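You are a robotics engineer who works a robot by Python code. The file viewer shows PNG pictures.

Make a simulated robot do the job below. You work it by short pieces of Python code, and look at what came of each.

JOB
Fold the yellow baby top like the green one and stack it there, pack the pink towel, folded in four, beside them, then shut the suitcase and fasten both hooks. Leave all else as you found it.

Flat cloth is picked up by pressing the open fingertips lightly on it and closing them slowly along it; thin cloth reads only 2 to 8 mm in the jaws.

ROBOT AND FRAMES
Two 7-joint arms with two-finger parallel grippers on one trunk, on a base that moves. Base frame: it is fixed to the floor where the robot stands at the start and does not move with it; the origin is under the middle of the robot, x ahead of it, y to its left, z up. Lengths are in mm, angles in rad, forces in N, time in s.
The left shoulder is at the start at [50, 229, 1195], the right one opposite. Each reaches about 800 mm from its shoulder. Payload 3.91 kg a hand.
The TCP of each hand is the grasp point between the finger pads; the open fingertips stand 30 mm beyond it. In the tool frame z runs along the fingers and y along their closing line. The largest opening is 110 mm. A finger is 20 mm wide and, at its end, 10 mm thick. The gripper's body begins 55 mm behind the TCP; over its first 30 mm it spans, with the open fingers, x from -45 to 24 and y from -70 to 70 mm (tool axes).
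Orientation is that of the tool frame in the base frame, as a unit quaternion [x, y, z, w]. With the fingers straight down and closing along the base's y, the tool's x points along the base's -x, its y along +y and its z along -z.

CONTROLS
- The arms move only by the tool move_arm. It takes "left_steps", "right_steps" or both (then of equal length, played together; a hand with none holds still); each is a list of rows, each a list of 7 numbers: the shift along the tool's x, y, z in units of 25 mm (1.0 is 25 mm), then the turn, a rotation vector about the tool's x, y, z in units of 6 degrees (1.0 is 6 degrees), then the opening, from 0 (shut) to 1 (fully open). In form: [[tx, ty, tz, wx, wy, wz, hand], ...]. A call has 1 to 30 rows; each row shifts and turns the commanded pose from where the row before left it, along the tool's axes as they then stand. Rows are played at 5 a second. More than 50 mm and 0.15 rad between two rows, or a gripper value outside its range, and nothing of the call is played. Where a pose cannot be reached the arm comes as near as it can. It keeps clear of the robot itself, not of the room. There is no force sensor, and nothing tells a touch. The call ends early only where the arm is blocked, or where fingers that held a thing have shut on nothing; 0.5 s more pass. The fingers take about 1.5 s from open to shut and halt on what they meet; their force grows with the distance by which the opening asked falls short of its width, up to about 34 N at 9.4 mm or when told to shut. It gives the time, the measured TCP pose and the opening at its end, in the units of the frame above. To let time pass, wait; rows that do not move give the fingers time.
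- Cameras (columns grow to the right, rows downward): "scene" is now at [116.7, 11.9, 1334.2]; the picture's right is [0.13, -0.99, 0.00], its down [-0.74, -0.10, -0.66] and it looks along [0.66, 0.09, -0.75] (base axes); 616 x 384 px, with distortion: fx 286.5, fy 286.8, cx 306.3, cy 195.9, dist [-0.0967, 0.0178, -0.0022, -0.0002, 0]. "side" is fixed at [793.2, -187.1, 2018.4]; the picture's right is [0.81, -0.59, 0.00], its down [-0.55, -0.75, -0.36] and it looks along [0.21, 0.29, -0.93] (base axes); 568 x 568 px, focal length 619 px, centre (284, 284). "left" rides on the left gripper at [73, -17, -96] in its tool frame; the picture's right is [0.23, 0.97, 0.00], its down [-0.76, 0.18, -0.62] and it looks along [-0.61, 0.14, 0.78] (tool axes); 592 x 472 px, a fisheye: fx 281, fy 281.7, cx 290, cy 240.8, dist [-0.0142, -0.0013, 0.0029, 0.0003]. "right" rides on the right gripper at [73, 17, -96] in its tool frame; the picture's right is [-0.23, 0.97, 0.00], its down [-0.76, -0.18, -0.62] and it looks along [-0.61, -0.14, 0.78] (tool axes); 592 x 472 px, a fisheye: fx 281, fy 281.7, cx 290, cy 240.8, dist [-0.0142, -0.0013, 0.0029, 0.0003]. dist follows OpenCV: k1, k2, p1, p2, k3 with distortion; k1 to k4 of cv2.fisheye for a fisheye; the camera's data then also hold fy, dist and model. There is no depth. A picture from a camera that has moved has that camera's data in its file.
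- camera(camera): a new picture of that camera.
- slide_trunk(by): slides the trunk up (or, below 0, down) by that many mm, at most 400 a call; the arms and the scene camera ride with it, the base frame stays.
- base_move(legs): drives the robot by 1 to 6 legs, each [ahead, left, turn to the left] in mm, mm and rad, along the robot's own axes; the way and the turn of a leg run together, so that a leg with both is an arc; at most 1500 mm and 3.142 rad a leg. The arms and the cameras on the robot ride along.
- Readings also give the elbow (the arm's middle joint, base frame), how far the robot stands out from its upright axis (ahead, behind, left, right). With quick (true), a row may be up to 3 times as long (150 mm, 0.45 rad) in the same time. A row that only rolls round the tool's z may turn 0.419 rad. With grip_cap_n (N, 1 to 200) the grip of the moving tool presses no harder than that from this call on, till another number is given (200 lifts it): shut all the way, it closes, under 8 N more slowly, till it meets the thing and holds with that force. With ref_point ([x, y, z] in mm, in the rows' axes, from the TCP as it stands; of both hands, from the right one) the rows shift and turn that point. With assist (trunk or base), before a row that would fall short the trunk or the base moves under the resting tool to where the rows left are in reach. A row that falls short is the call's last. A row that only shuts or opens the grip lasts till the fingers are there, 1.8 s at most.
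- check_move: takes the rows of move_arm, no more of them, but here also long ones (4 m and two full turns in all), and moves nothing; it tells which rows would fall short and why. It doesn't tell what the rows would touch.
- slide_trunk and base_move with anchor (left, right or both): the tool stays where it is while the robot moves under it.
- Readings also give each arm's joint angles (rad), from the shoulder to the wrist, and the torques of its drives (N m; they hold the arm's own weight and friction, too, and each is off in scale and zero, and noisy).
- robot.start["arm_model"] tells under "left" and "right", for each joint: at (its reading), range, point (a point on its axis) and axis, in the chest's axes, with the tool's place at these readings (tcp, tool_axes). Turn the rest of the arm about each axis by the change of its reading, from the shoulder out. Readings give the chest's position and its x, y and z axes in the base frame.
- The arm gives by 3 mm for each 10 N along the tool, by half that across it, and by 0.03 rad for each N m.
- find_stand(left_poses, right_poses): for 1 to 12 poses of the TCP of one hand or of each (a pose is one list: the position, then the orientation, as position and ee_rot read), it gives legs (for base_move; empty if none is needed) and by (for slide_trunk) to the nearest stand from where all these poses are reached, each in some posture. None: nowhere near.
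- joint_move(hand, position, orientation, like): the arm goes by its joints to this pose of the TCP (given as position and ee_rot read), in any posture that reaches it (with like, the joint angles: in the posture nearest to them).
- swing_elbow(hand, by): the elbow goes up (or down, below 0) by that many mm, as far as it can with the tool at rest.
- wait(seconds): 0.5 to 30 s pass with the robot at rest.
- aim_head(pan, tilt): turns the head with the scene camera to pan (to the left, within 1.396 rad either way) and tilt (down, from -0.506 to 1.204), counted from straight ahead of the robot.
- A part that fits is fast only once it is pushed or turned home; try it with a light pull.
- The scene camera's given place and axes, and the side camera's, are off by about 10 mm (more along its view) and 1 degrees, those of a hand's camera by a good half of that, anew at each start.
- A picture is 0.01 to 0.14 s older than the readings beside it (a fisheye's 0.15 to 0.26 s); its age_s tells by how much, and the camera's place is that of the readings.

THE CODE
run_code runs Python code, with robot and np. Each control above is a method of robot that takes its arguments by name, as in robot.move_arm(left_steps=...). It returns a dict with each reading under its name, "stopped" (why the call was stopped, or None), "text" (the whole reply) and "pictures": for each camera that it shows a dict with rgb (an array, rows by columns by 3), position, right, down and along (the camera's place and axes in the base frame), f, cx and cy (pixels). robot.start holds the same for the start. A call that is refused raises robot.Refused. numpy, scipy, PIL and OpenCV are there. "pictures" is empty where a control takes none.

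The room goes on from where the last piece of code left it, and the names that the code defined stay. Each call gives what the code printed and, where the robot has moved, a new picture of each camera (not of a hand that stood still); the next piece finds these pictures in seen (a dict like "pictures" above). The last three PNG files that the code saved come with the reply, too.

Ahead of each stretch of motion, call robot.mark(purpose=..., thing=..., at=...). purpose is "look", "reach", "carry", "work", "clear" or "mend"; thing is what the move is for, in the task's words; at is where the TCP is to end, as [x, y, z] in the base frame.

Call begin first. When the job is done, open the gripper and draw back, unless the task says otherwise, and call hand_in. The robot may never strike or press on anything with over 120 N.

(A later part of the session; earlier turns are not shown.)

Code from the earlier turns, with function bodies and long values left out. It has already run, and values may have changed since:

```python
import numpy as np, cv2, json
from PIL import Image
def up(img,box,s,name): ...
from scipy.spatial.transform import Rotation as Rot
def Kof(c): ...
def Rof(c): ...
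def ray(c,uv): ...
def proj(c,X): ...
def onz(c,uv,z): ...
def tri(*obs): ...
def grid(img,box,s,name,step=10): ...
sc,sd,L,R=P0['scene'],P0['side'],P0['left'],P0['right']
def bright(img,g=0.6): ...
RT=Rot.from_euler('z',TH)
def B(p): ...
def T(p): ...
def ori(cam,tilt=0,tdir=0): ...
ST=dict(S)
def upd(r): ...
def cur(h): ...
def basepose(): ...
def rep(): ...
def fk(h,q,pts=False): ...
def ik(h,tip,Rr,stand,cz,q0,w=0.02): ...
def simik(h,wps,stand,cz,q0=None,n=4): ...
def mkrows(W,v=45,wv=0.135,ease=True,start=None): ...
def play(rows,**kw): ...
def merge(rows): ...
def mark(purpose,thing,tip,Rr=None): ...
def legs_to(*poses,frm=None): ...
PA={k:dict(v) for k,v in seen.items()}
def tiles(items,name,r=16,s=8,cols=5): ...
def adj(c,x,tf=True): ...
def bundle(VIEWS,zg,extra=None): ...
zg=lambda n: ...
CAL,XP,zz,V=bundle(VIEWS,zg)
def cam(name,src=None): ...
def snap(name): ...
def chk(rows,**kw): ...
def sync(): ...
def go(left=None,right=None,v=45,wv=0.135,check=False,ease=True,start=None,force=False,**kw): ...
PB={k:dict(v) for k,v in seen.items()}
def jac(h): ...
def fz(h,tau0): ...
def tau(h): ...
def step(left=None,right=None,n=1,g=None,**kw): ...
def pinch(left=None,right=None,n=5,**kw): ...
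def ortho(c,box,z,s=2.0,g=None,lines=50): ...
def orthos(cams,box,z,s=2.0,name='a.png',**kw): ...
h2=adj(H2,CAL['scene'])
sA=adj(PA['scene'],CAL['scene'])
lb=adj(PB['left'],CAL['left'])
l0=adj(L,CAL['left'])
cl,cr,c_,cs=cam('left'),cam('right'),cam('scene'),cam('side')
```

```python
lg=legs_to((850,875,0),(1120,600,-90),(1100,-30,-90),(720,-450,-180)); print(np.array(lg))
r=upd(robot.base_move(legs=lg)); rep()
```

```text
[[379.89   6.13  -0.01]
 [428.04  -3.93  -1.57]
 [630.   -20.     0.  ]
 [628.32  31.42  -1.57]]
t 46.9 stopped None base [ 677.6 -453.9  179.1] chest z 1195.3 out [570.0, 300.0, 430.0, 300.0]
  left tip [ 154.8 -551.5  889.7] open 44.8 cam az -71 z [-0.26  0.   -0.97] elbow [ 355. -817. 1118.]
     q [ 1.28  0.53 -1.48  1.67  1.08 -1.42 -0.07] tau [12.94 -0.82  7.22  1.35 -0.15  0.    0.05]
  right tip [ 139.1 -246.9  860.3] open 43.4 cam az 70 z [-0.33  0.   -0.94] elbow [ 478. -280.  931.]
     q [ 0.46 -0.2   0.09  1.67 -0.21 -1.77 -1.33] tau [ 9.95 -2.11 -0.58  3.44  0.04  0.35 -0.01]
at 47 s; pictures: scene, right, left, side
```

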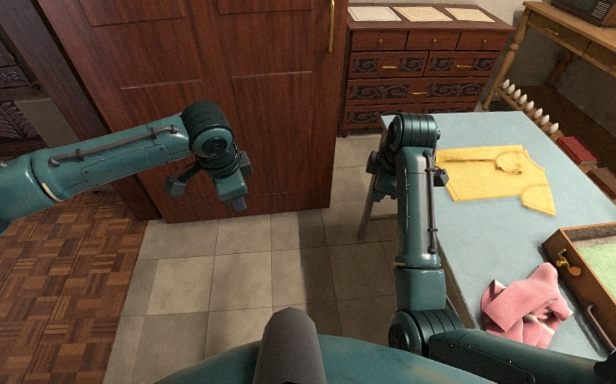

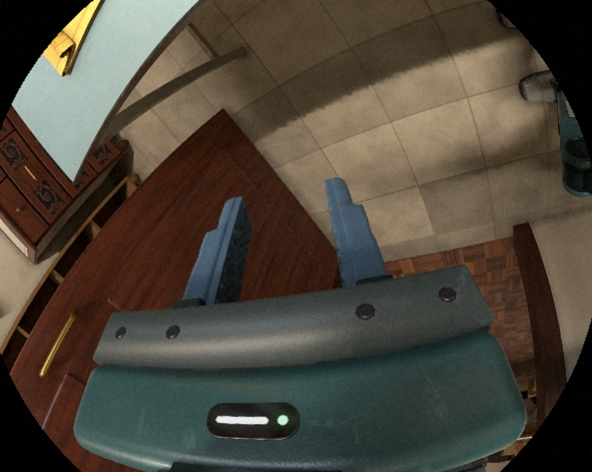

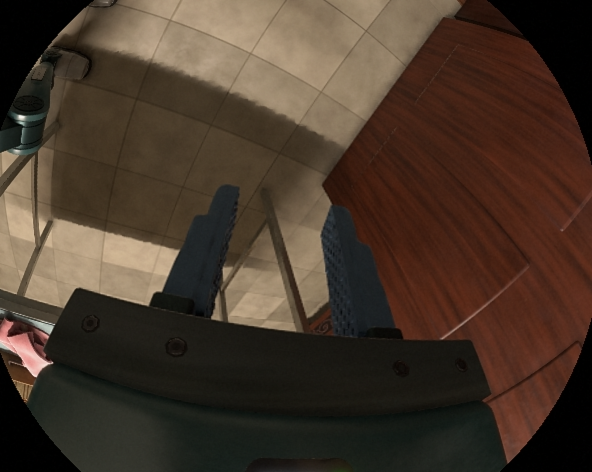

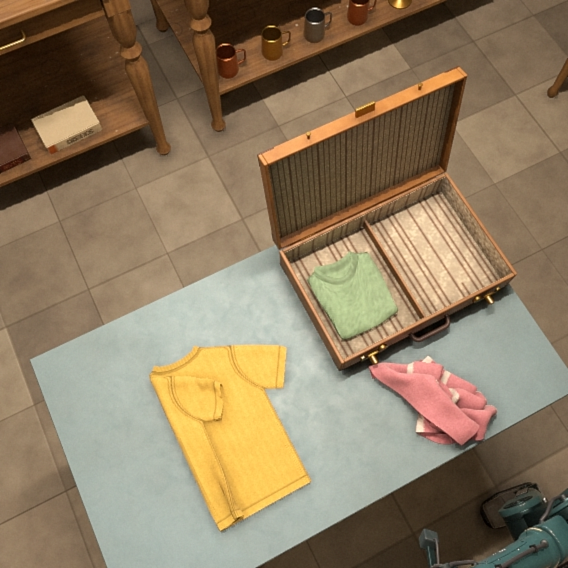

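```python
PC={k:dict(v) for k,v in seen.items()}
up(bright(seen['scene']['rgb'],.8),(470,220,616,355),7,'a.png')
c_=cam('scene'); print('table corners',onz(c_,(382,115),764).round(0),onz(c_,(520,111),764).round(0),'hem',onz(c_,(453,200),767).round(0),'sleeve',onz(c_,(555,214),767).round(0),'case',onz(c_,(559,229),830).round(0))
print('door',onz(c_,(330,207),0).round(0),onz(c_,(165,223),0).round(0))
for SB in [(40,-280,90),(70,-290,100)]:
    print(SB)
    simik('right',[((230,240,860),ori(20,15,90)),((175,255,785),ori(90)),((170,255,764),ori(90)),((50,255,850),ori(90,8,120)),((-35,255,780),ori(90,12,120))],SB,1195)
    simik('left',[((0,100,880),ori(-150,10,90)),((92,14,785),ori(-90)),((80,14,764),ori(-90)),((30,14,780),ori(-90))],SB,1195)
    print(' half fold')
    simik('right',[((30,20,764),ori(0,8,180)),((30,170,900),ori(0,8,180)),((30,300,790),ori(0,15,120))],SB,1195)
    simik('left',[((-65,20,764),ori(180,8,0)),((-65,170,900),ori(180,8,0)),((-65,300,790),ori(180,15,60))],SB,1195)
```

```text
table corners [-288.  -91.  764.] [-279.  457.  764.] hem [117. -12. 767.] sleeve [196. 251. 767.] case [276. 155. 830.]
door [-499. -202.    0.] [ -478. -1176.     0.]
(40, -280, 90)
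r [230 240 860] err 0 0 q [ 0.45 -0.04 -0.09  1.7  -0.02 -1.89 -1.83] elb [255. -78. 925.] wr [ 230.  183. 1073.] ext 433
r [175 255 785] err 0 0 q [ 0.65  0.02 -0.36  1.18  0.23 -1.79 -2.81] elb [267. -27. 959.] wr [ 175.  255. 1005.] ext 529
r [170 255 764] err 0 0 q [ 0.64  0.01 -0.37  1.12  0.22 -1.72 -2.81] elb [263. -30. 958.] wr [170. 255. 984.] ext 538
r [ 50 255 850] err 0 0 q [ 0.7  -0.19 -0.44  1.25  0.15 -1.81 -2.63] elb [202. -22. 974.] wr [  65.  229. 1068.] ext 518
r [-35 255 780] err 0 0 q [ 0.69 -0.33 -0.52  0.93  0.08 -1.47 -2.53] elb [158. -32. 983.] wr [-12. 215. 995.] ext 563
l [  0 100 880] err 0 0 q [ 1.18  0.43 -1.5   2.01  1.03 -1.63  0.5 ] elb [-300.   39. 1085.] wr [   0.   62. 1097.] ext 361
l [ 92  14 785] err 0 0 q [ 0.78  0.12 -1.45  1.77  0.8  -1.71  1.54] elb [-206.   -9.  977.] wr [  92.   14. 1005.] ext 418
l [ 80  14 764] err 0 0 q [ 0.76  0.16 -1.47  1.76  0.77 -1.66  1.52] elb [-219.  -16.  972.] wr [ 80.  14. 984.] ext 420
l [ 30  14 780] err 0 0 q [ 0.77  0.32 -1.44  1.92  0.81 -1.68  1.51] elb [-268.  -19.  981.] wr [  30.   14. 1000.] ext 382
 half fold
r [ 30  20 764] err 0 0 q [-0.15 -0.34 -0.46  1.89 -0.25 -1.84 -1.22] elb [ 157. -255.  906.] wr [ 61.  20. 982.] ext 389
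r [ 30 170 900] err 34 4 q [ 0.5  -0.37 -0.31  1.52 -0.04 -1.98 -1.15] elb [151. -76. 952.] wr [  55.  174. 1089.] ext 469
r [ 30 300 790] err 0 0 q [ 0.69 -0.3  -0.26  0.97 -0.02 -1.45 -1.19] elb [172. -27. 981.] wr [  59.  251. 1003.] ext 559
l [-65  20 764] err 0 0 q [ 0.98  0.74 -1.7   2.09  0.93 -1.22 -0.12] elb [-382.  -29. 1057.] wr [-96.  20. 982.] ext 342
l [-65 170 900] err 0 0 q [ 1.28  0.63 -1.44  1.77  1.39 -1.45 -0.46] elb [-357.   21. 1122.] wr [ -96.  170. 1118.] ext 418
l [-65 300 790] err 0 0 q [ 1.16  0.4  -1.53  1.2   1.17 -1.08 -0.72] elb [-293.   39. 1080.] wr [ -93.  251. 1003.] ext 526
(70, -290, 100)
r [230 240 860] err 0 0 q [ 0.38  0.02  0.02  1.82 -0.03 -1.93 -1.78] elb [271. -69. 914.] wr [ 230.  183. 1073.] ext 407
r [175 255 785] err 0 0 q [ 0.56  0.12 -0.27  1.32  0.25 -1.84 -2.73] elb [287. -17. 944.] wr [ 175.  255. 1005.] ext 506
r [170 255 764] err 0 0 q [ 0.55  0.11 -0.28  1.26  0.24 -1.77 -2.73] elb [284. -20. 942.] wr [170. 255. 984.] ext 516
r [ 50 255 850] err 0 0 q [ 0.65 -0.09 -0.36  1.36  0.16 -1.86 -2.56] elb [218.  -8. 962.] wr [  65.  229. 1068.] ext 500
r [-35 255 780] err 0 0 q [ 0.66 -0.23 -0.45  1.03  0.07 -1.51 -2.46] elb [174. -19. 970.] wr [-12. 215. 995.] ext 550
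l [  0 100 880] err 0 0 q [ 1.21  0.32 -1.52  1.88  1.06 -1.58  0.32] elb [-290.  -17. 1090.] wr [   0.   62. 1097.] ext 392
l [ 92  14 785] err 0 0 q [ 0.82  0.05 -1.48  1.69  0.83 -1.69  1.39] elb [-200.  -55.  984.] wr [  92.   14. 1005.] ext 434
l [ 80  14 764] err 0 0 q [ 0.8   0.09 -1.5   1.68  0.8  -1.63  1.36] elb [-211.  -62.  979.] wr [ 80.  14. 984.] ext 437
l [ 30  14 780] err 0 0 q [ 0.82  0.25 -1.47  1.83  0.84 -1.66  1.34] elb [-259.  -69.  988.] wr [  30.   14. 1000.] ext 403
 half fold
r [ 30  20 764] err 0 0 q [-0.16 -0.37 -0.37  1.93 -0.28 -1.82 -1.16] elb [ 176. -248.  909.] wr [ 61.  20. 982.] ext 381
r [ 30 170 900] err 37 5 q [ 0.45 -0.37 -0.16  1.62 -0.15 -1.98 -1.16] elb [148. -80. 945.] wr [  56.  170. 1085.] ext 450
r [ 30 300 790] err 0 0 q [ 0.63 -0.26 -0.1   1.1  -0.11 -1.5  -1.19] elb [173. -25. 966.] wr [  59.  251. 1003.] ext 541
l [-65  20 764] err 0 0 q [ 1.03  0.62 -1.69  1.95  1.04 -1.22 -0.34] elb [-366.  -88. 1058.] wr [-96.  20. 982.] ext 375
l [-65 170 900] err 0 0 q [ 1.31  0.44 -1.45  1.56  1.42 -1.46 -0.64] elb [-325.  -25. 1122.] wr [ -96.  170. 1118.] ext 462
l [-65 300 790] err 0 0 q [ 1.19  0.14 -1.52  0.88  1.26 -1.06 -0.98] elb [-238.   -1. 1081.] wr [ -93.  251. 1003.] ext 569
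at 47 s; pictures: a.png
```

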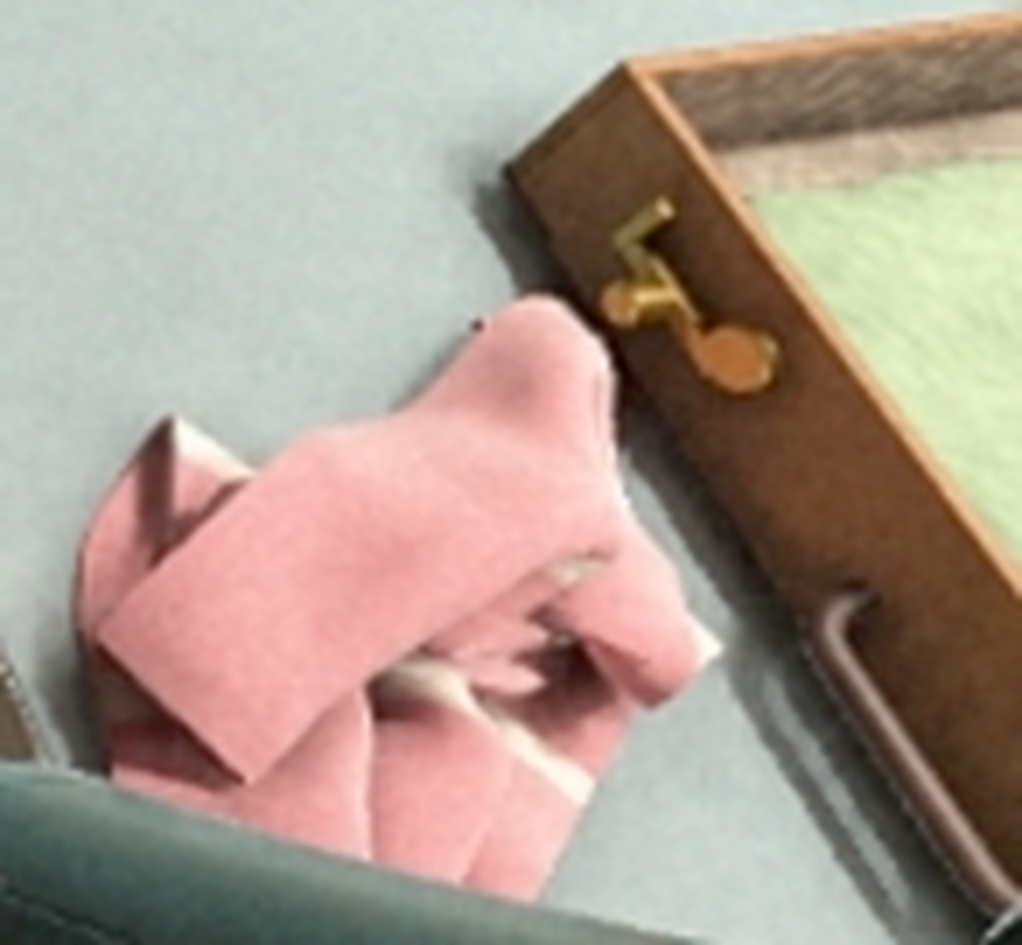

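```python
u,v,a=basepose()
lg=legs_to((400,-450,175),(35,-290,90),frm=(u,v,a%360)); print(np.array(lg))
mark('reach','yellow baby top: far sleeve and hem corner',(175,255,850))
r=upd(robot.base_move(legs=lg)); rep()
```

```text
[[277.48  10.51  -0.07]
 [400.26 176.78  -1.48]]
t 52.8 stopped None base [  41.2 -288.8   89. ] chest z 1195.4 out [570.0, 300.0, 430.0, 300.0]
  left tip [-61.5 237.7 889.3] open 44.8 cam az -161 z [ 0.    0.26 -0.97] elbow [-326.   37. 1118.]
     q [ 1.28  0.54 -1.48  1.67  1.08 -1.42 -0.07] tau [13.02 -0.83  7.17  1.18 -0.11 -0.02  0.02]
  right tip [243.3 253.8 860.4] open 43.4 cam az -20 z [ 0.    0.33 -0.94] elbow [211. -85. 931.]
     q [ 0.46 -0.2   0.09  1.67 -0.21 -1.77 -1.33] tau [10.14 -2.14 -0.42  3.48  0.1   0.34  0.  ]
at 53 s; pictures: scene, right, left, side
```

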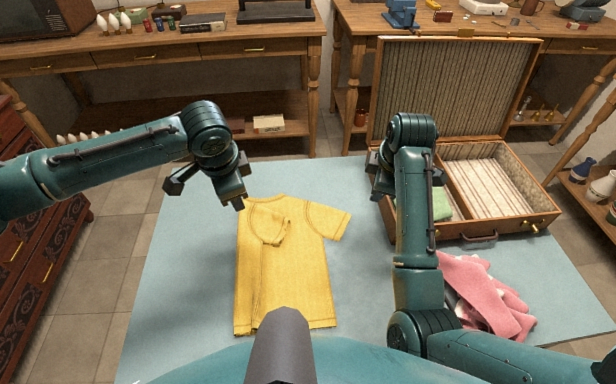

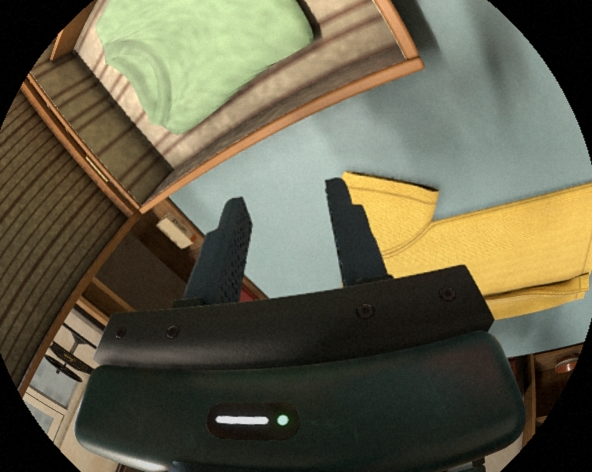

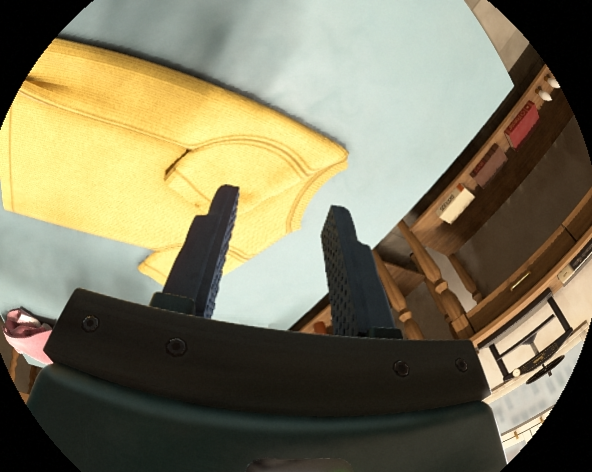

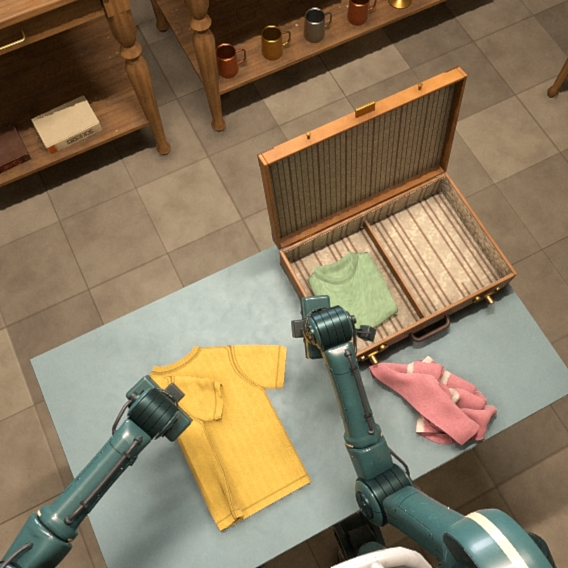

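```python
PD={k:dict(v) for k,v in seen.items()}
orthos(['scene','side','left','right'],(-100,-30,230,380),767,1.3)
cs,cr,cl,c_=cam('side'),cam('right'),cam('left'),cam('scene')
print('green collar L',tri((cs,(315,266.5)),(cr,(176,133))),'\ncollar R',tri((cs,(349.5,251.5)),(cr,(104,47))))
print('green BL',tri((cs,(343,338.5)),(cr,(313,36))))
orthos([adj(sd,CAL['side']),'right'],(260,150,490,450),783,2.6,'b.png')
print('sleeve',onz(cr,(342,172),767),onz(cr,(438,191),767),onz(cs,(286,346.5),767),onz(c_,(351,215),767),'hem',onz(cl,(4,207),767),onz(c_,(336,326),767),onz(cs,(309.5,482),767))
```

```text
green collar L (array([323.57, 383.81, 772.65]), [array([-4.7,  4.9]), array([-13. ,  -5.8])]) 
collar R (array([431.42, 385.29, 765.78]), [array([ 3.2, -0.2]), array([2.5, 5.6])])
green BL (array([308.67, 213.23, 792.19]), [array([0.2, 0.5]), array([-1.7,  0.6])])
sleeve [199.73 257.55 767.  ] [153.26 185.24 767.  ] [199.61 259.37 767.  ] [198.66 256.73 767.  ] hem [119.37  -2.   767.  ] [118.85  -2.3  767.  ] [115.84  -2.49 767.  ]
at 53 s; pictures: a.png, b.png
```

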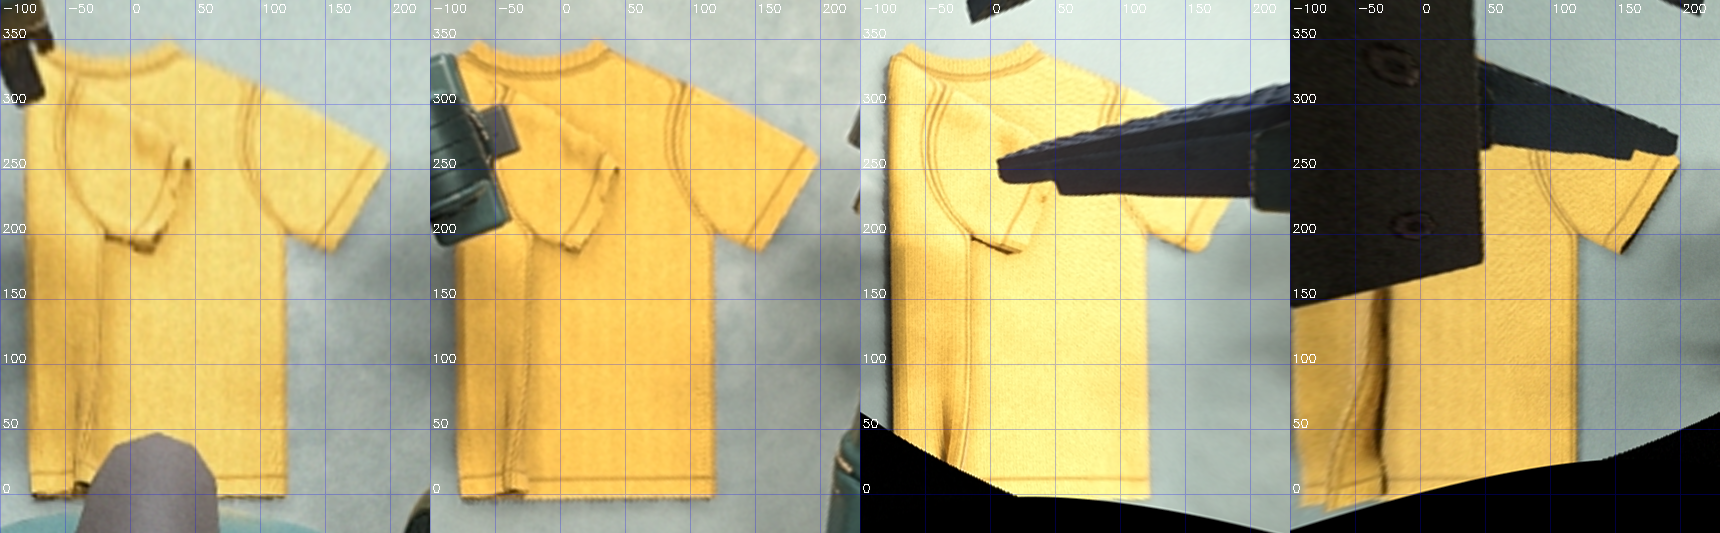

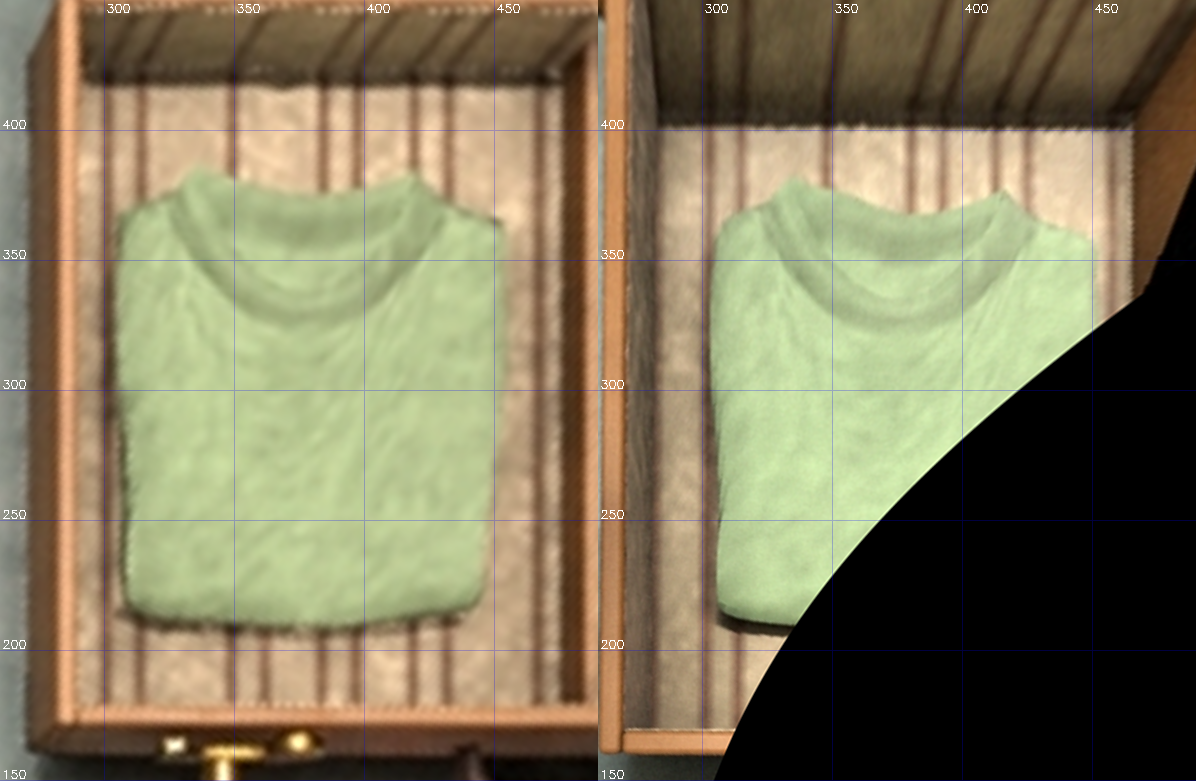

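```python
def jm(h,tip,Rr,like):
    p=B(np.array(tip,float)-Rr.apply([0,0,30])); q=(RT*Rr).as_quat()
    return upd(robot.joint_move(hand=h,position=[float(x) for x in p],orientation=[float(x) for x in q],like=[float(x) for x in like]))
q=simik('right',[((172,250,855),ori(-80))],basepose(),1195,q0=[1.1,.35,-1.3,1.4,1.1,-1.4,.5])
q0=np.array(ST['right_joint angles'])
Rb=Rot.from_euler('z',basepose()[2],degrees=True)
for s in np.linspace(0,1,6):
    p,Rm=fk('right',q0+(q-q0)*s); print((Rb.apply(p+Rm@[0,0,30])+[*basepose()[:2],1195]).round(0))
```

```text
r [172 250 855] err 0 0 q [ 1.16  0.38 -1.27  1.26  1.17 -1.57  0.62] elb [ 374.   27. 1082.] wr [ 172.  250. 1075.] ext 517
[247. 250. 860.]
[168. 292. 912.]
[110. 297. 927.]
[ 91. 283. 912.]
[114. 266. 882.]
[172. 250. 855.]
at 53 s; pictures: none, as the robot has not moved
```

```python
mark('reach','yellow baby top: far sleeve and hem corner',(167,252,765))
r=jm('right',(172,250,855),ori(-80),q); rep()
WL=[((20,110,860),ori(-130,8,90),38),((90,20,815),ori(-95),30),((96.5,12,782),ori(-90),29)]
WR=[((170,251,835),ori(-85),38),((168,252,805),ori(-89),35),((167,252,782),ori(-90),34)]
go(WL,WR); rep()
```

```text
t 55.5 stopped None base [  41.2 -288.6   89. ] chest z 1194.7 out [590.0, 300.0, 430.0, 410.0]
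  left tip [-61.3 237.8 889.4] open 44.8 cam az -161 z [ 0.    0.26 -0.97] elbow [-326.   37. 1117.]
     q [ 1.28  0.54 -1.48  1.67  1.08 -1.43 -0.07] tau [13.59 -0.89  7.19  1.14 -0.13 -0.05  0.02]
  right tip [172.1 250.5 854.8] open 43.4 cam az -80 z [-0. -0. -1.] elbow [ 377.   31. 1085.]
     q [ 1.17  0.41 -1.3   1.28  1.19 -1.56  0.64] tau [13.83 -0.27  6.43  0.28  0.14  0.   -0.04]
t 58.2 stopped None base [  41.2 -288.6   89. ] chest z 1194.5 out [590.0, 300.0, 300.0, 380.0]
  left tip [ 96.4  11.9 781.9] open 29.4 cam az -90 z [-0.  0. -1.] elbow [-203.   -1.  987.]
     q [ 0.83  0.12 -1.5   1.75  0.84 -1.67  1.58] tau [ 9.05 -4.2   5.5   3.81  0.15 -0.08  0.  ]
  right tip [167.6 252.  781.6] open 34.4 cam az -90 z [-0. -0. -1.] elbow [ 357.   23. 1052.]
     q [ 1.06  0.33 -1.31  1.13  1.1  -1.43  0.75] tau [13.73 -0.09  6.07  0.9   0.09  0.03  0.04]
at 58 s; pictures: scene, right, left, side
```

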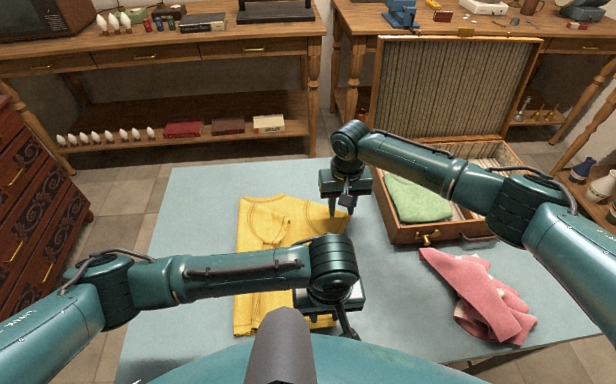

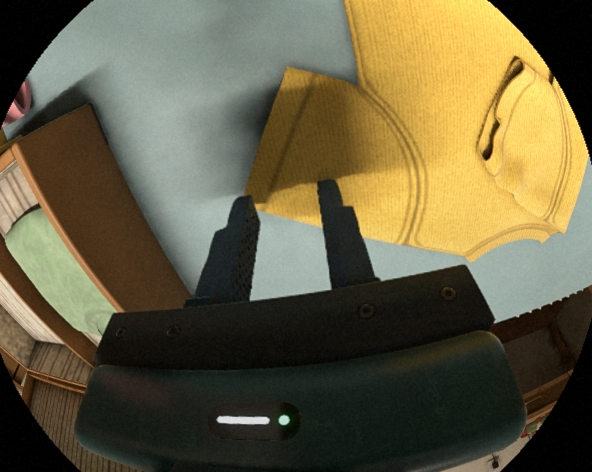

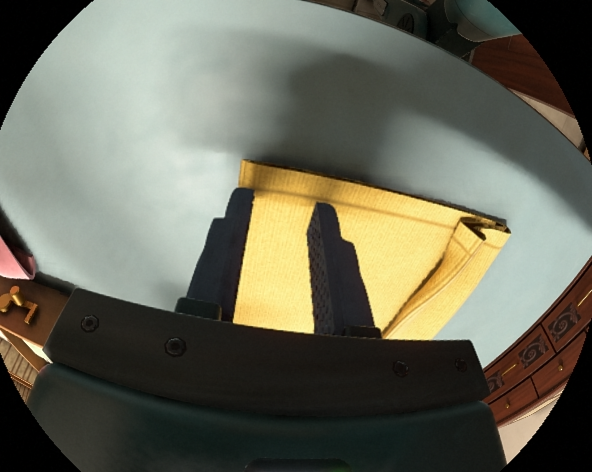

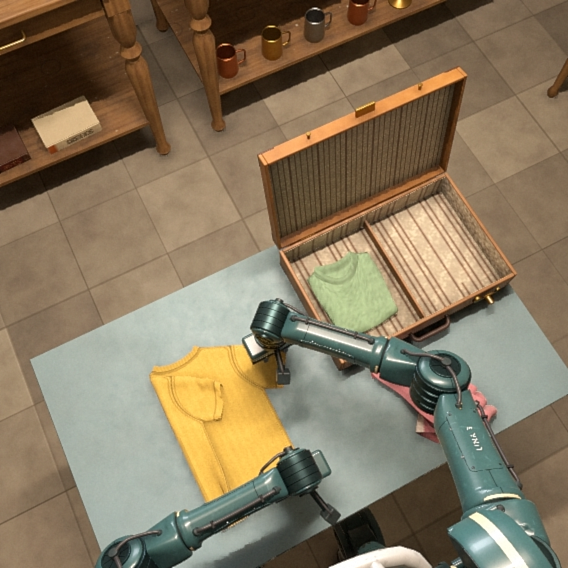

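```python
import time; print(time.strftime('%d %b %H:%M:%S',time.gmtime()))
def foot(h,z,s=4,half=60,g=.75,tip=None,Rr=None,op=None,c=None):
    p,R_,g_=cur(h); p=p if tip is None else np.array(tip,float); R_=R_ if Rr is None else Rr; g_=g_ if op is None else op
    box=(int(p[0]-half),int(p[1]-half),int(p[0]+half),int(p[1]+half)); im=ortho(c or cam(h),box,z,s,g=g,lines=20)
    for sg in(-1,1):
        P=np.array([p+R_.apply([x,sg*(g_/2+y),0]) for x,y in((-10,0),(10,0),(10,10),(-10,10))])
        cv2.polylines(im,[np.c_[(P[:,0]-box[0])*s,(box[3]-P[:,1])*s].astype(np.int32)],True,(255,0,0),1)
    return im
Image.fromarray(np.hstack([foot('left',766),foot('right',766)])).save('a.png')
```

```text
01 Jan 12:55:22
Traceback (most recent call last):
  File "code31", line 10, in <module>
    Image.fromarray(np.hstack([foot('left',766),foot('right',766)])).save('a.png')
                    ~~~~~~~~~^^^^^^^^^^^^^^^^^^^^^^^^^^^^^^^^^^^^^^
ValueError: all the input array dimensions except for the concatenation axis must match exactly, but along dimension 0, the array at index 0 has size 476 and the array at index 1 has size 480
at 58 s; pictures: none, as the robot has not moved
```

```python
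def hs(ims,name='a.png'):
    H=max(i.shape[0] for i in ims)
    Image.fromarray(np.hstack([cv2.copyMakeBorder(i,0,H-i.shape[0],0,3,cv2.BORDER_CONSTANT) for i in ims])).save(name)
hs([foot('left',766),foot('right',766)])
```

```text
at 58 s; pictures: a.png
```

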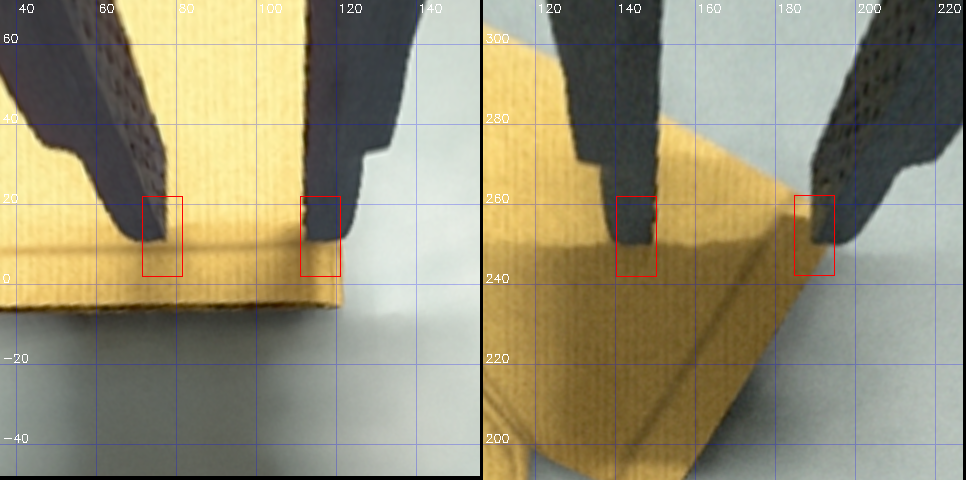

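```python
def touch(left=None,right=None,fmin=2.5,dz=2.0,nmax=4,n=3):
    """go down to the given tip points, then in small steps until each hand presses lightly"""
    tg={h:np.array(p,float) for h,p in(('left',left),('right',right)) if p is not None}
    t0={h:tau(h) for h in tg}
    step(*[tg[h]-cur(h)[0] if h in tg else None for h in('left','right')],n=n)
    for i in range(nmax+1):
        f={h:fz(h,t0[h]) for h in tg}; print(i,{h:(cur(h)[0].round(1).tolist(),round(f[h],1)) for h in tg})
        todo=[h for h in tg if f[h]<fmin]
        if not todo or i==nmax: return not todo
        step(*[(0,0,-dz) if h in todo else None for h in('left','right')])
ok=touch((100.5,9,763.5),(166.5,250,763),fmin=3)
if ok:
    mark('work','yellow baby top: pinch the far side',(152,250,765))
    pinch((-12,0,0),(-15,0,0)); rep()
```

```text
0 {'left': ([100.9, 8.8, 764.9], np.float64(2.2)), 'right': ([166.1, 249.7, 763.7], np.float64(2.1))}
1 {'left': ([100.8, 8.8, 764.7], np.float64(6.7)), 'right': ([166.1, 249.7, 763.2], np.float64(4.1))}
t 61.3 stopped None base [  41.2 -288.6   89. ] chest z 1194.4 out [580.0, 300.0, 300.0, 370.0]
  left tip [ 90.8   8.4 765.1] open 3.6 cam az -90 z [ 0.01 -0.   -1.  ] elbow [-211.   -7.  980.]
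     q [ 0.8   0.14 -1.51  1.74  0.81 -1.63  1.57] tau [ 7.14 -2.23  3.84  2.13  0.18 -0.42  0.03]
  right tip [151.5 250.4 763.3] open 3.2 cam az -90 z [ 0.    0.01 -1.  ] elbow [ 340.   23. 1043.]
     q [ 1.03  0.28 -1.32  1.08  1.07 -1.4   0.75] tau [11.46 -0.37  4.67  0.76  0.23  0.15  0.02]
at 61 s; pictures: scene, right, left, side
```

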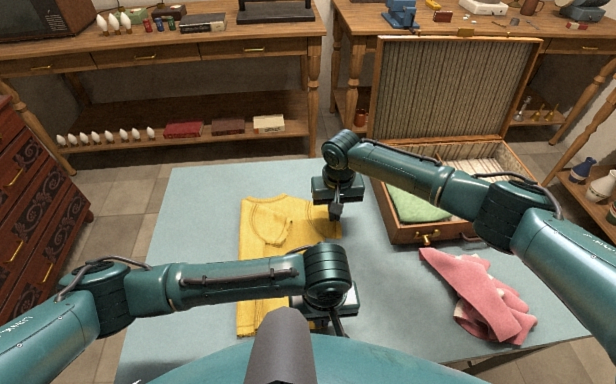

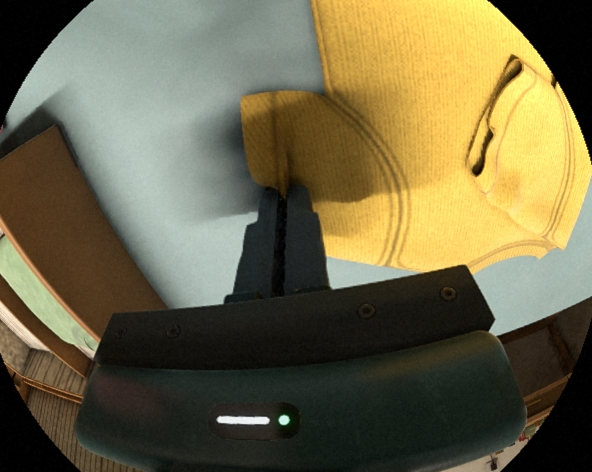

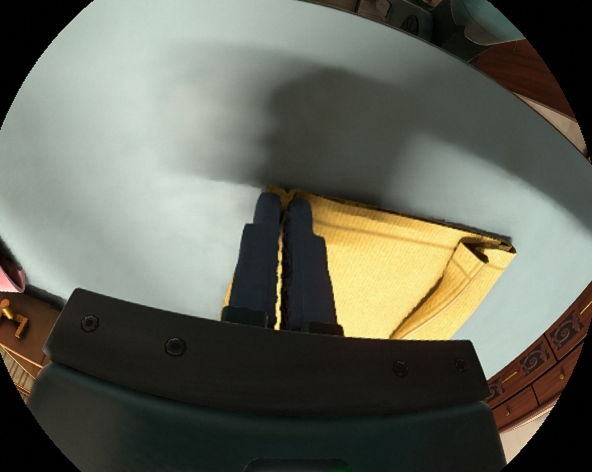

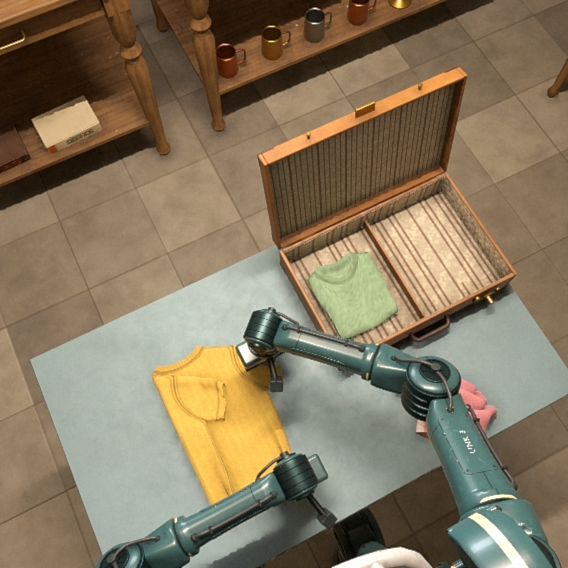

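```python
def pressed(h,dz):
    p,Rr,g=cur(h); return (p-[0,0,dz],Rr,g)
WR=[((137,250,808),ori(-90),0),((98,250,844),ori(-90,2,120),0),((50,250,849),ori(-90,5,120),0),((10,250,822),ori(-90,8,120),0),((-12,250,787),ori(-90,8,120),0)]
WL=[((87,9,783),ori(-90),0),((76,9,797),ori(-90),0),((60,9,800),ori(-90),0),((46,9,792),ori(-90),0),((38,9,780),ori(-90),0)]
mark('work','yellow baby top: fold the far side in',(-12,250,787))
go(WL,WR,v=25,start={'left':pressed('left',3),'right':pressed('right',2)}); rep()
cs_={k:snap(k) for k in('side','left','right')}
orthos(list(cs_.values()),(-110,-30,110,380),770,2)
```

```text
t 64.0 stopped None base [  41.2 -288.6   89. ] chest z 1195.1 out [570.0, 300.0, 360.0, 300.0]
  left tip [ 35.8   9.5 780.4] open 3.6 cam az -90 z [-0.  0. -1.] elbow [-264.   -8.  991.]
     q [ 0.82  0.32 -1.49  1.92  0.84 -1.65  1.56] tau [ 8.52 -2.86  5.27  3.43  0.18 -0.12  0.04]
  right tip [-12.2 249.8 786.6] open 3.0 cam az -90 z [-0.07  0.11 -0.99] elbow [ 231.   34. 1051.]
     q [ 1.07 -0.07 -1.35  0.9   0.96 -1.33  0.94] tau [13.38 -2.69  5.24  1.5   0.05  0.1   0.05]
at 64 s; pictures: scene, right, left, side, a.png
```

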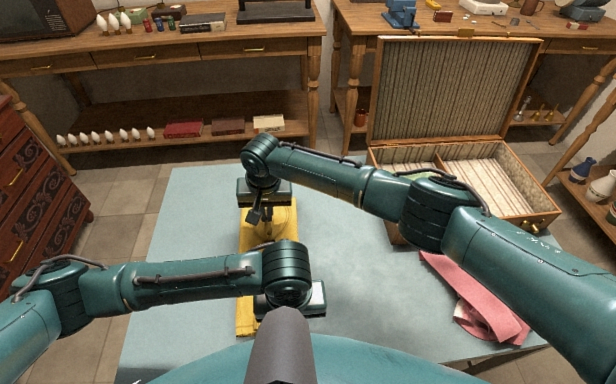

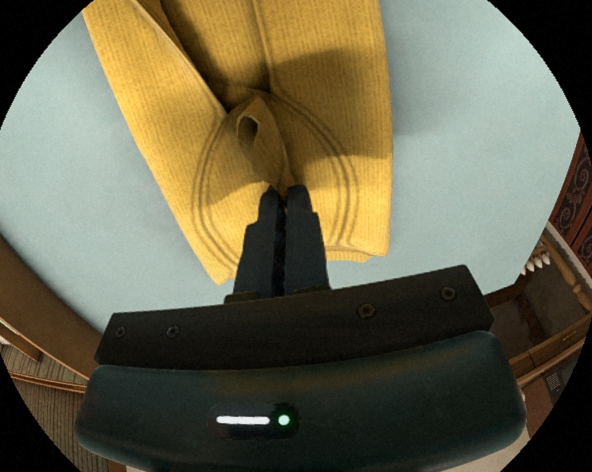

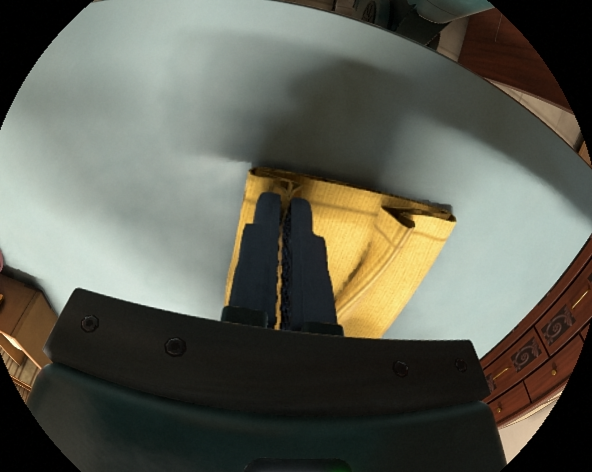

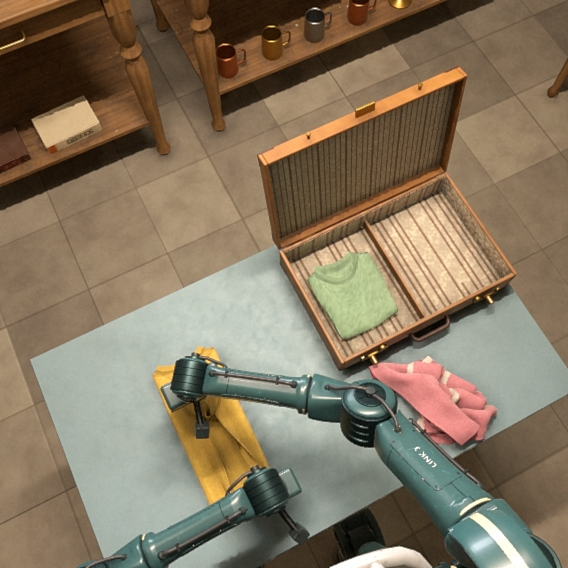

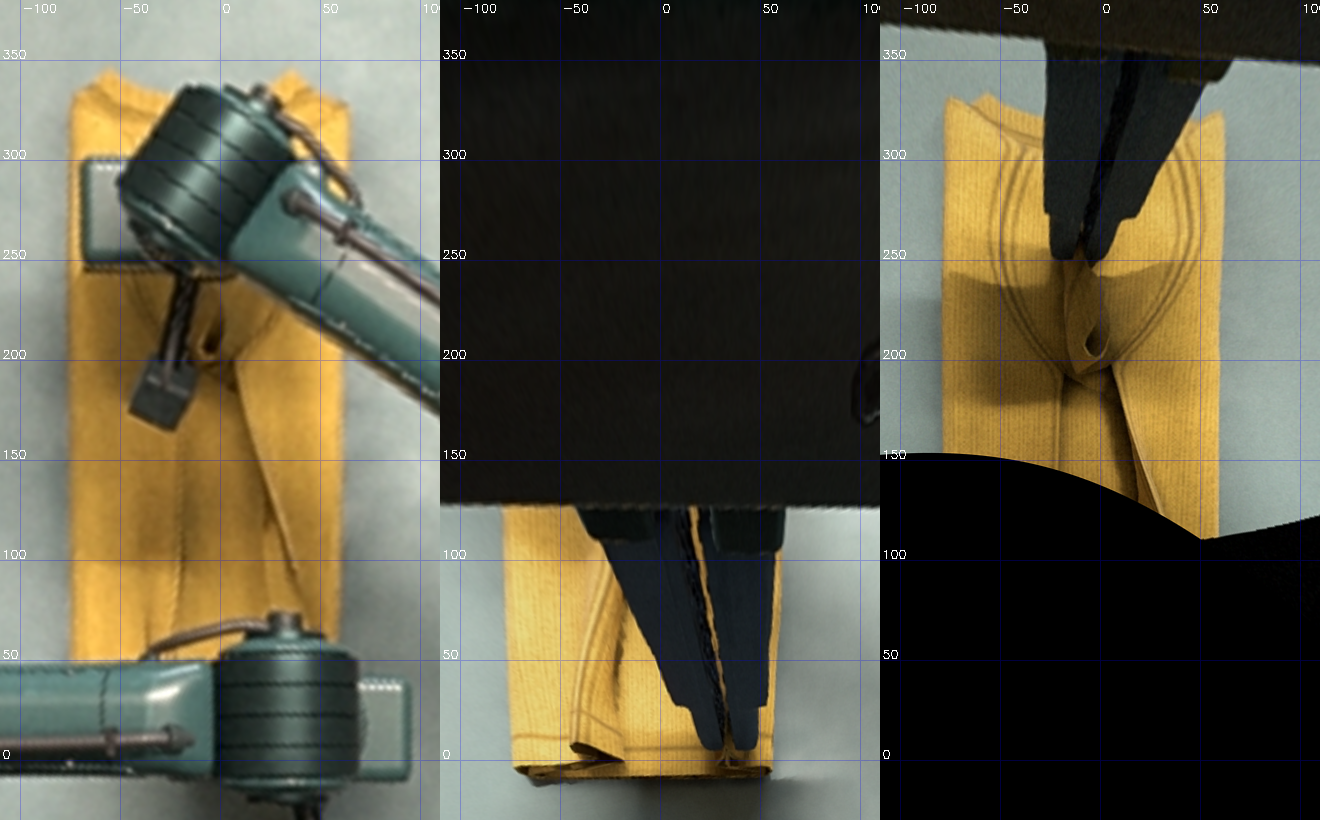

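```python
WR=[((-12,250,783),ori(-90,8,120),0),((-26,250,783),ori(-90,8,120),28),((-45,250,787),ori(-90,9,130),34),((-45,245,825),ori(-85,8,130),36),((50,150,860),ori(-45,6,180),38)]
WL=[((36,9,777),ori(-90),0),((22,9,777),ori(-90),28),((-2,9,779),ori(-90),34),((-18,7,808),ori(-95),36),((-75,0,835),ori(-135,6,0),38)]
mark('clear','yellow baby top',(50,150,860))
go(WL,WR,v=28); rep()
cs_={k:snap(k) for k in('scene','side','left','right')}
orthos(list(cs_.values()),(-110,-30,110,380),770,1.9)
```

```text
t 66.8 stopped None base [  41.2 -288.6   89. ] chest z 1195.3 out [490.0, 300.0, 500.0, 370.0]
  left tip [-74.8  -0.3 835.4] open 37.2 cam az -135 z [ 0.1  -0.   -0.99] elbow [-395.  -39. 1063.]
     q [ 0.95  0.8  -1.49  2.3   1.02 -1.48  0.71] tau [8.38 0.33 5.06 3.   0.07 0.01 0.01]
  right tip [ 49.8 149.7 860. ] open 37.8 cam az -45 z [-0.1   0.   -0.99] elbow [ 350.   33. 1068.]
     q [ 1.12  0.31 -1.38  1.62  1.18 -1.54  0.45] tau [12.46 -1.53  6.91  0.36  0.22  0.01 -0.03]
at 67 s; pictures: scene, right, left, side, a.png
```

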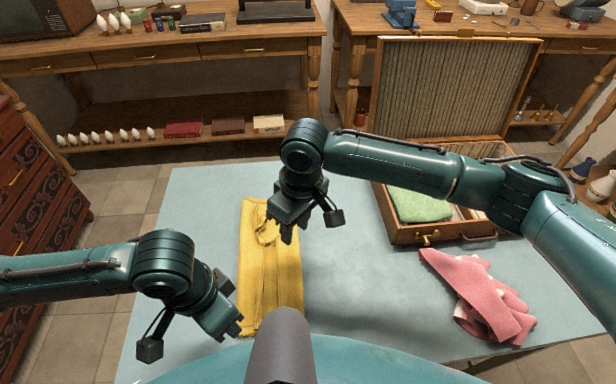

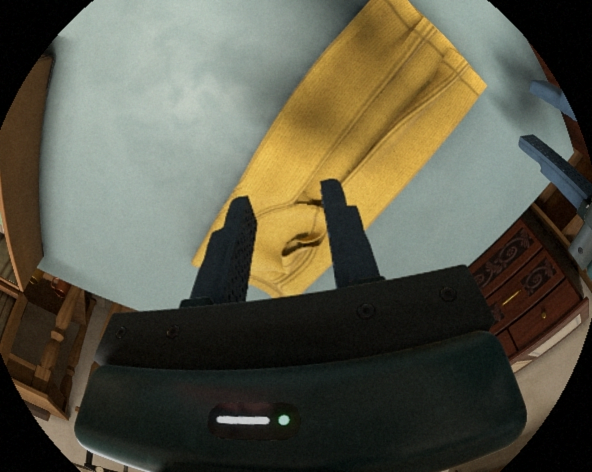

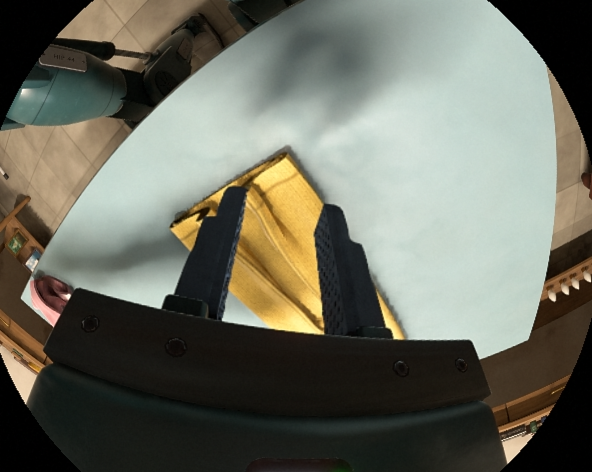

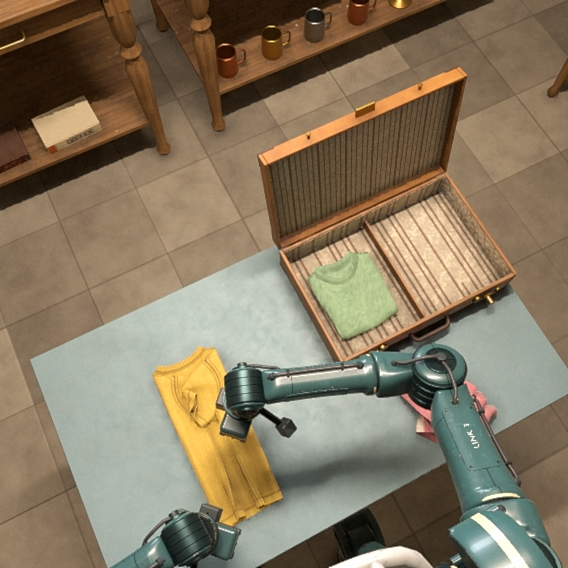

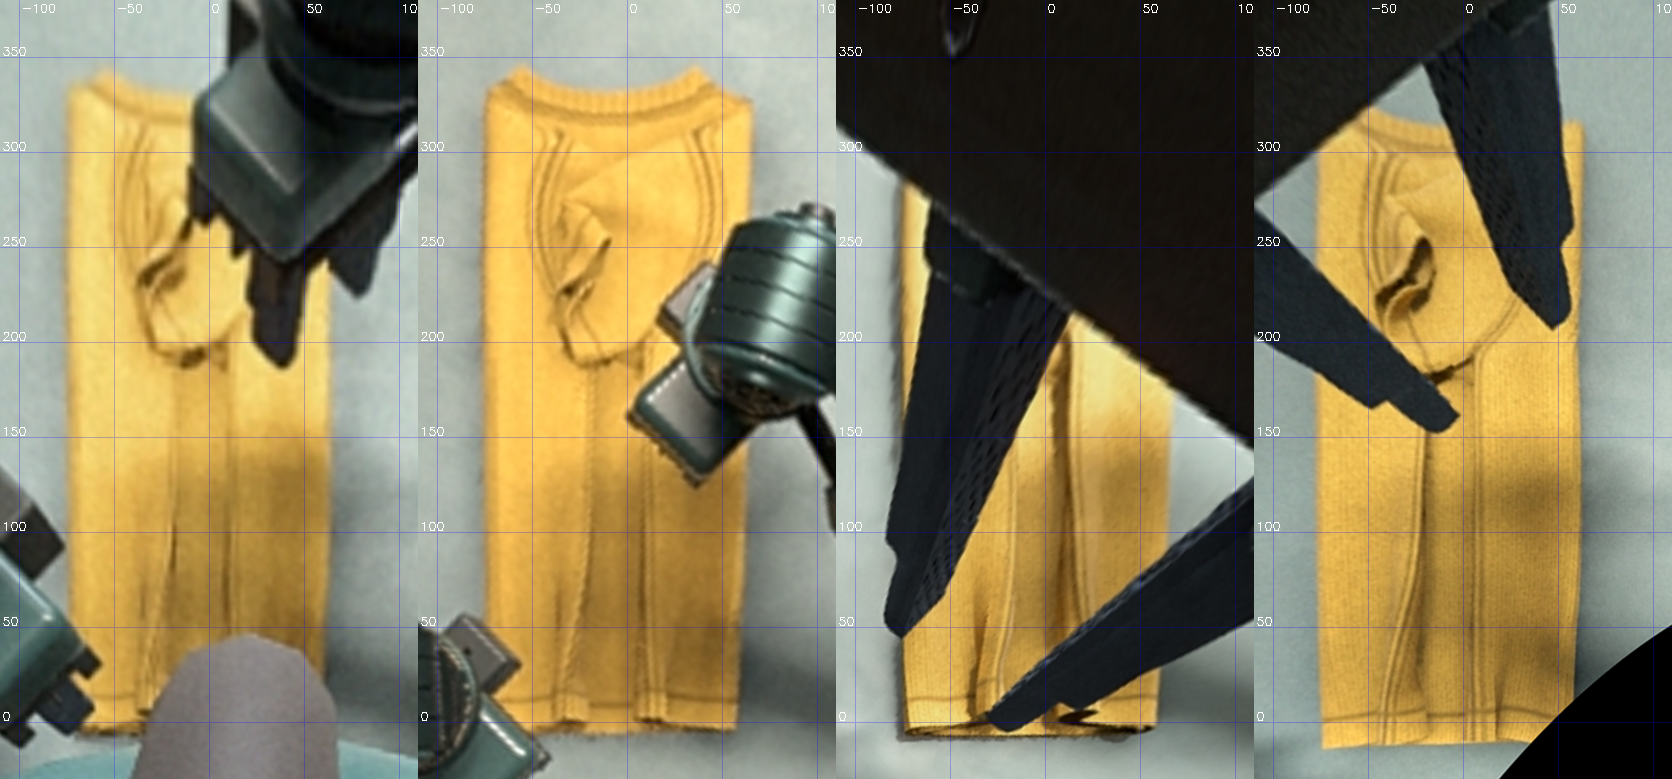

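```python
WL=[((-62,12,808),ori(-170,7,0),36),((-58,19,786),ori(180,7,0),36)]
WR=[((45,45,818),ori(-10,7,180),36),((41,19,786),ori(0,7,180),36)]
mark('reach','yellow baby top: hem',(-58,19,768))
go(WL,WR); rep()
hs([foot('left',768,c=snap('left')),foot('right',768,c=snap('right'))])
```

```text
t 68.7 stopped None base [  41.2 -288.6   89. ] chest z 1194.8 out [370.0, 300.0, 480.0, 380.0]
  left tip [-57.7  18.8 786. ] open 37.2 cam az -180 z [ 0.12  0.   -0.99] elbow [-376.  -21. 1062.]
     q [ 1.01  0.72 -1.67  2.13  0.97 -1.29 -0.08] tau [ 8.35  0.3   5.54  3.24  0.06 -0.02  0.07]
  right tip [ 39.9  18.2 786.3] open 34.8 cam az -0 z [-0.12 -0.   -0.99] elbow [ 366.    9. 1035.]
     q [ 1.    0.37 -1.65  1.94  0.97 -1.39  0.02] tau [ 9.18 -1.6   6.02  1.11  0.18  0.01 -0.05]
at 69 s; pictures: scene, right, left, side, a.png
```

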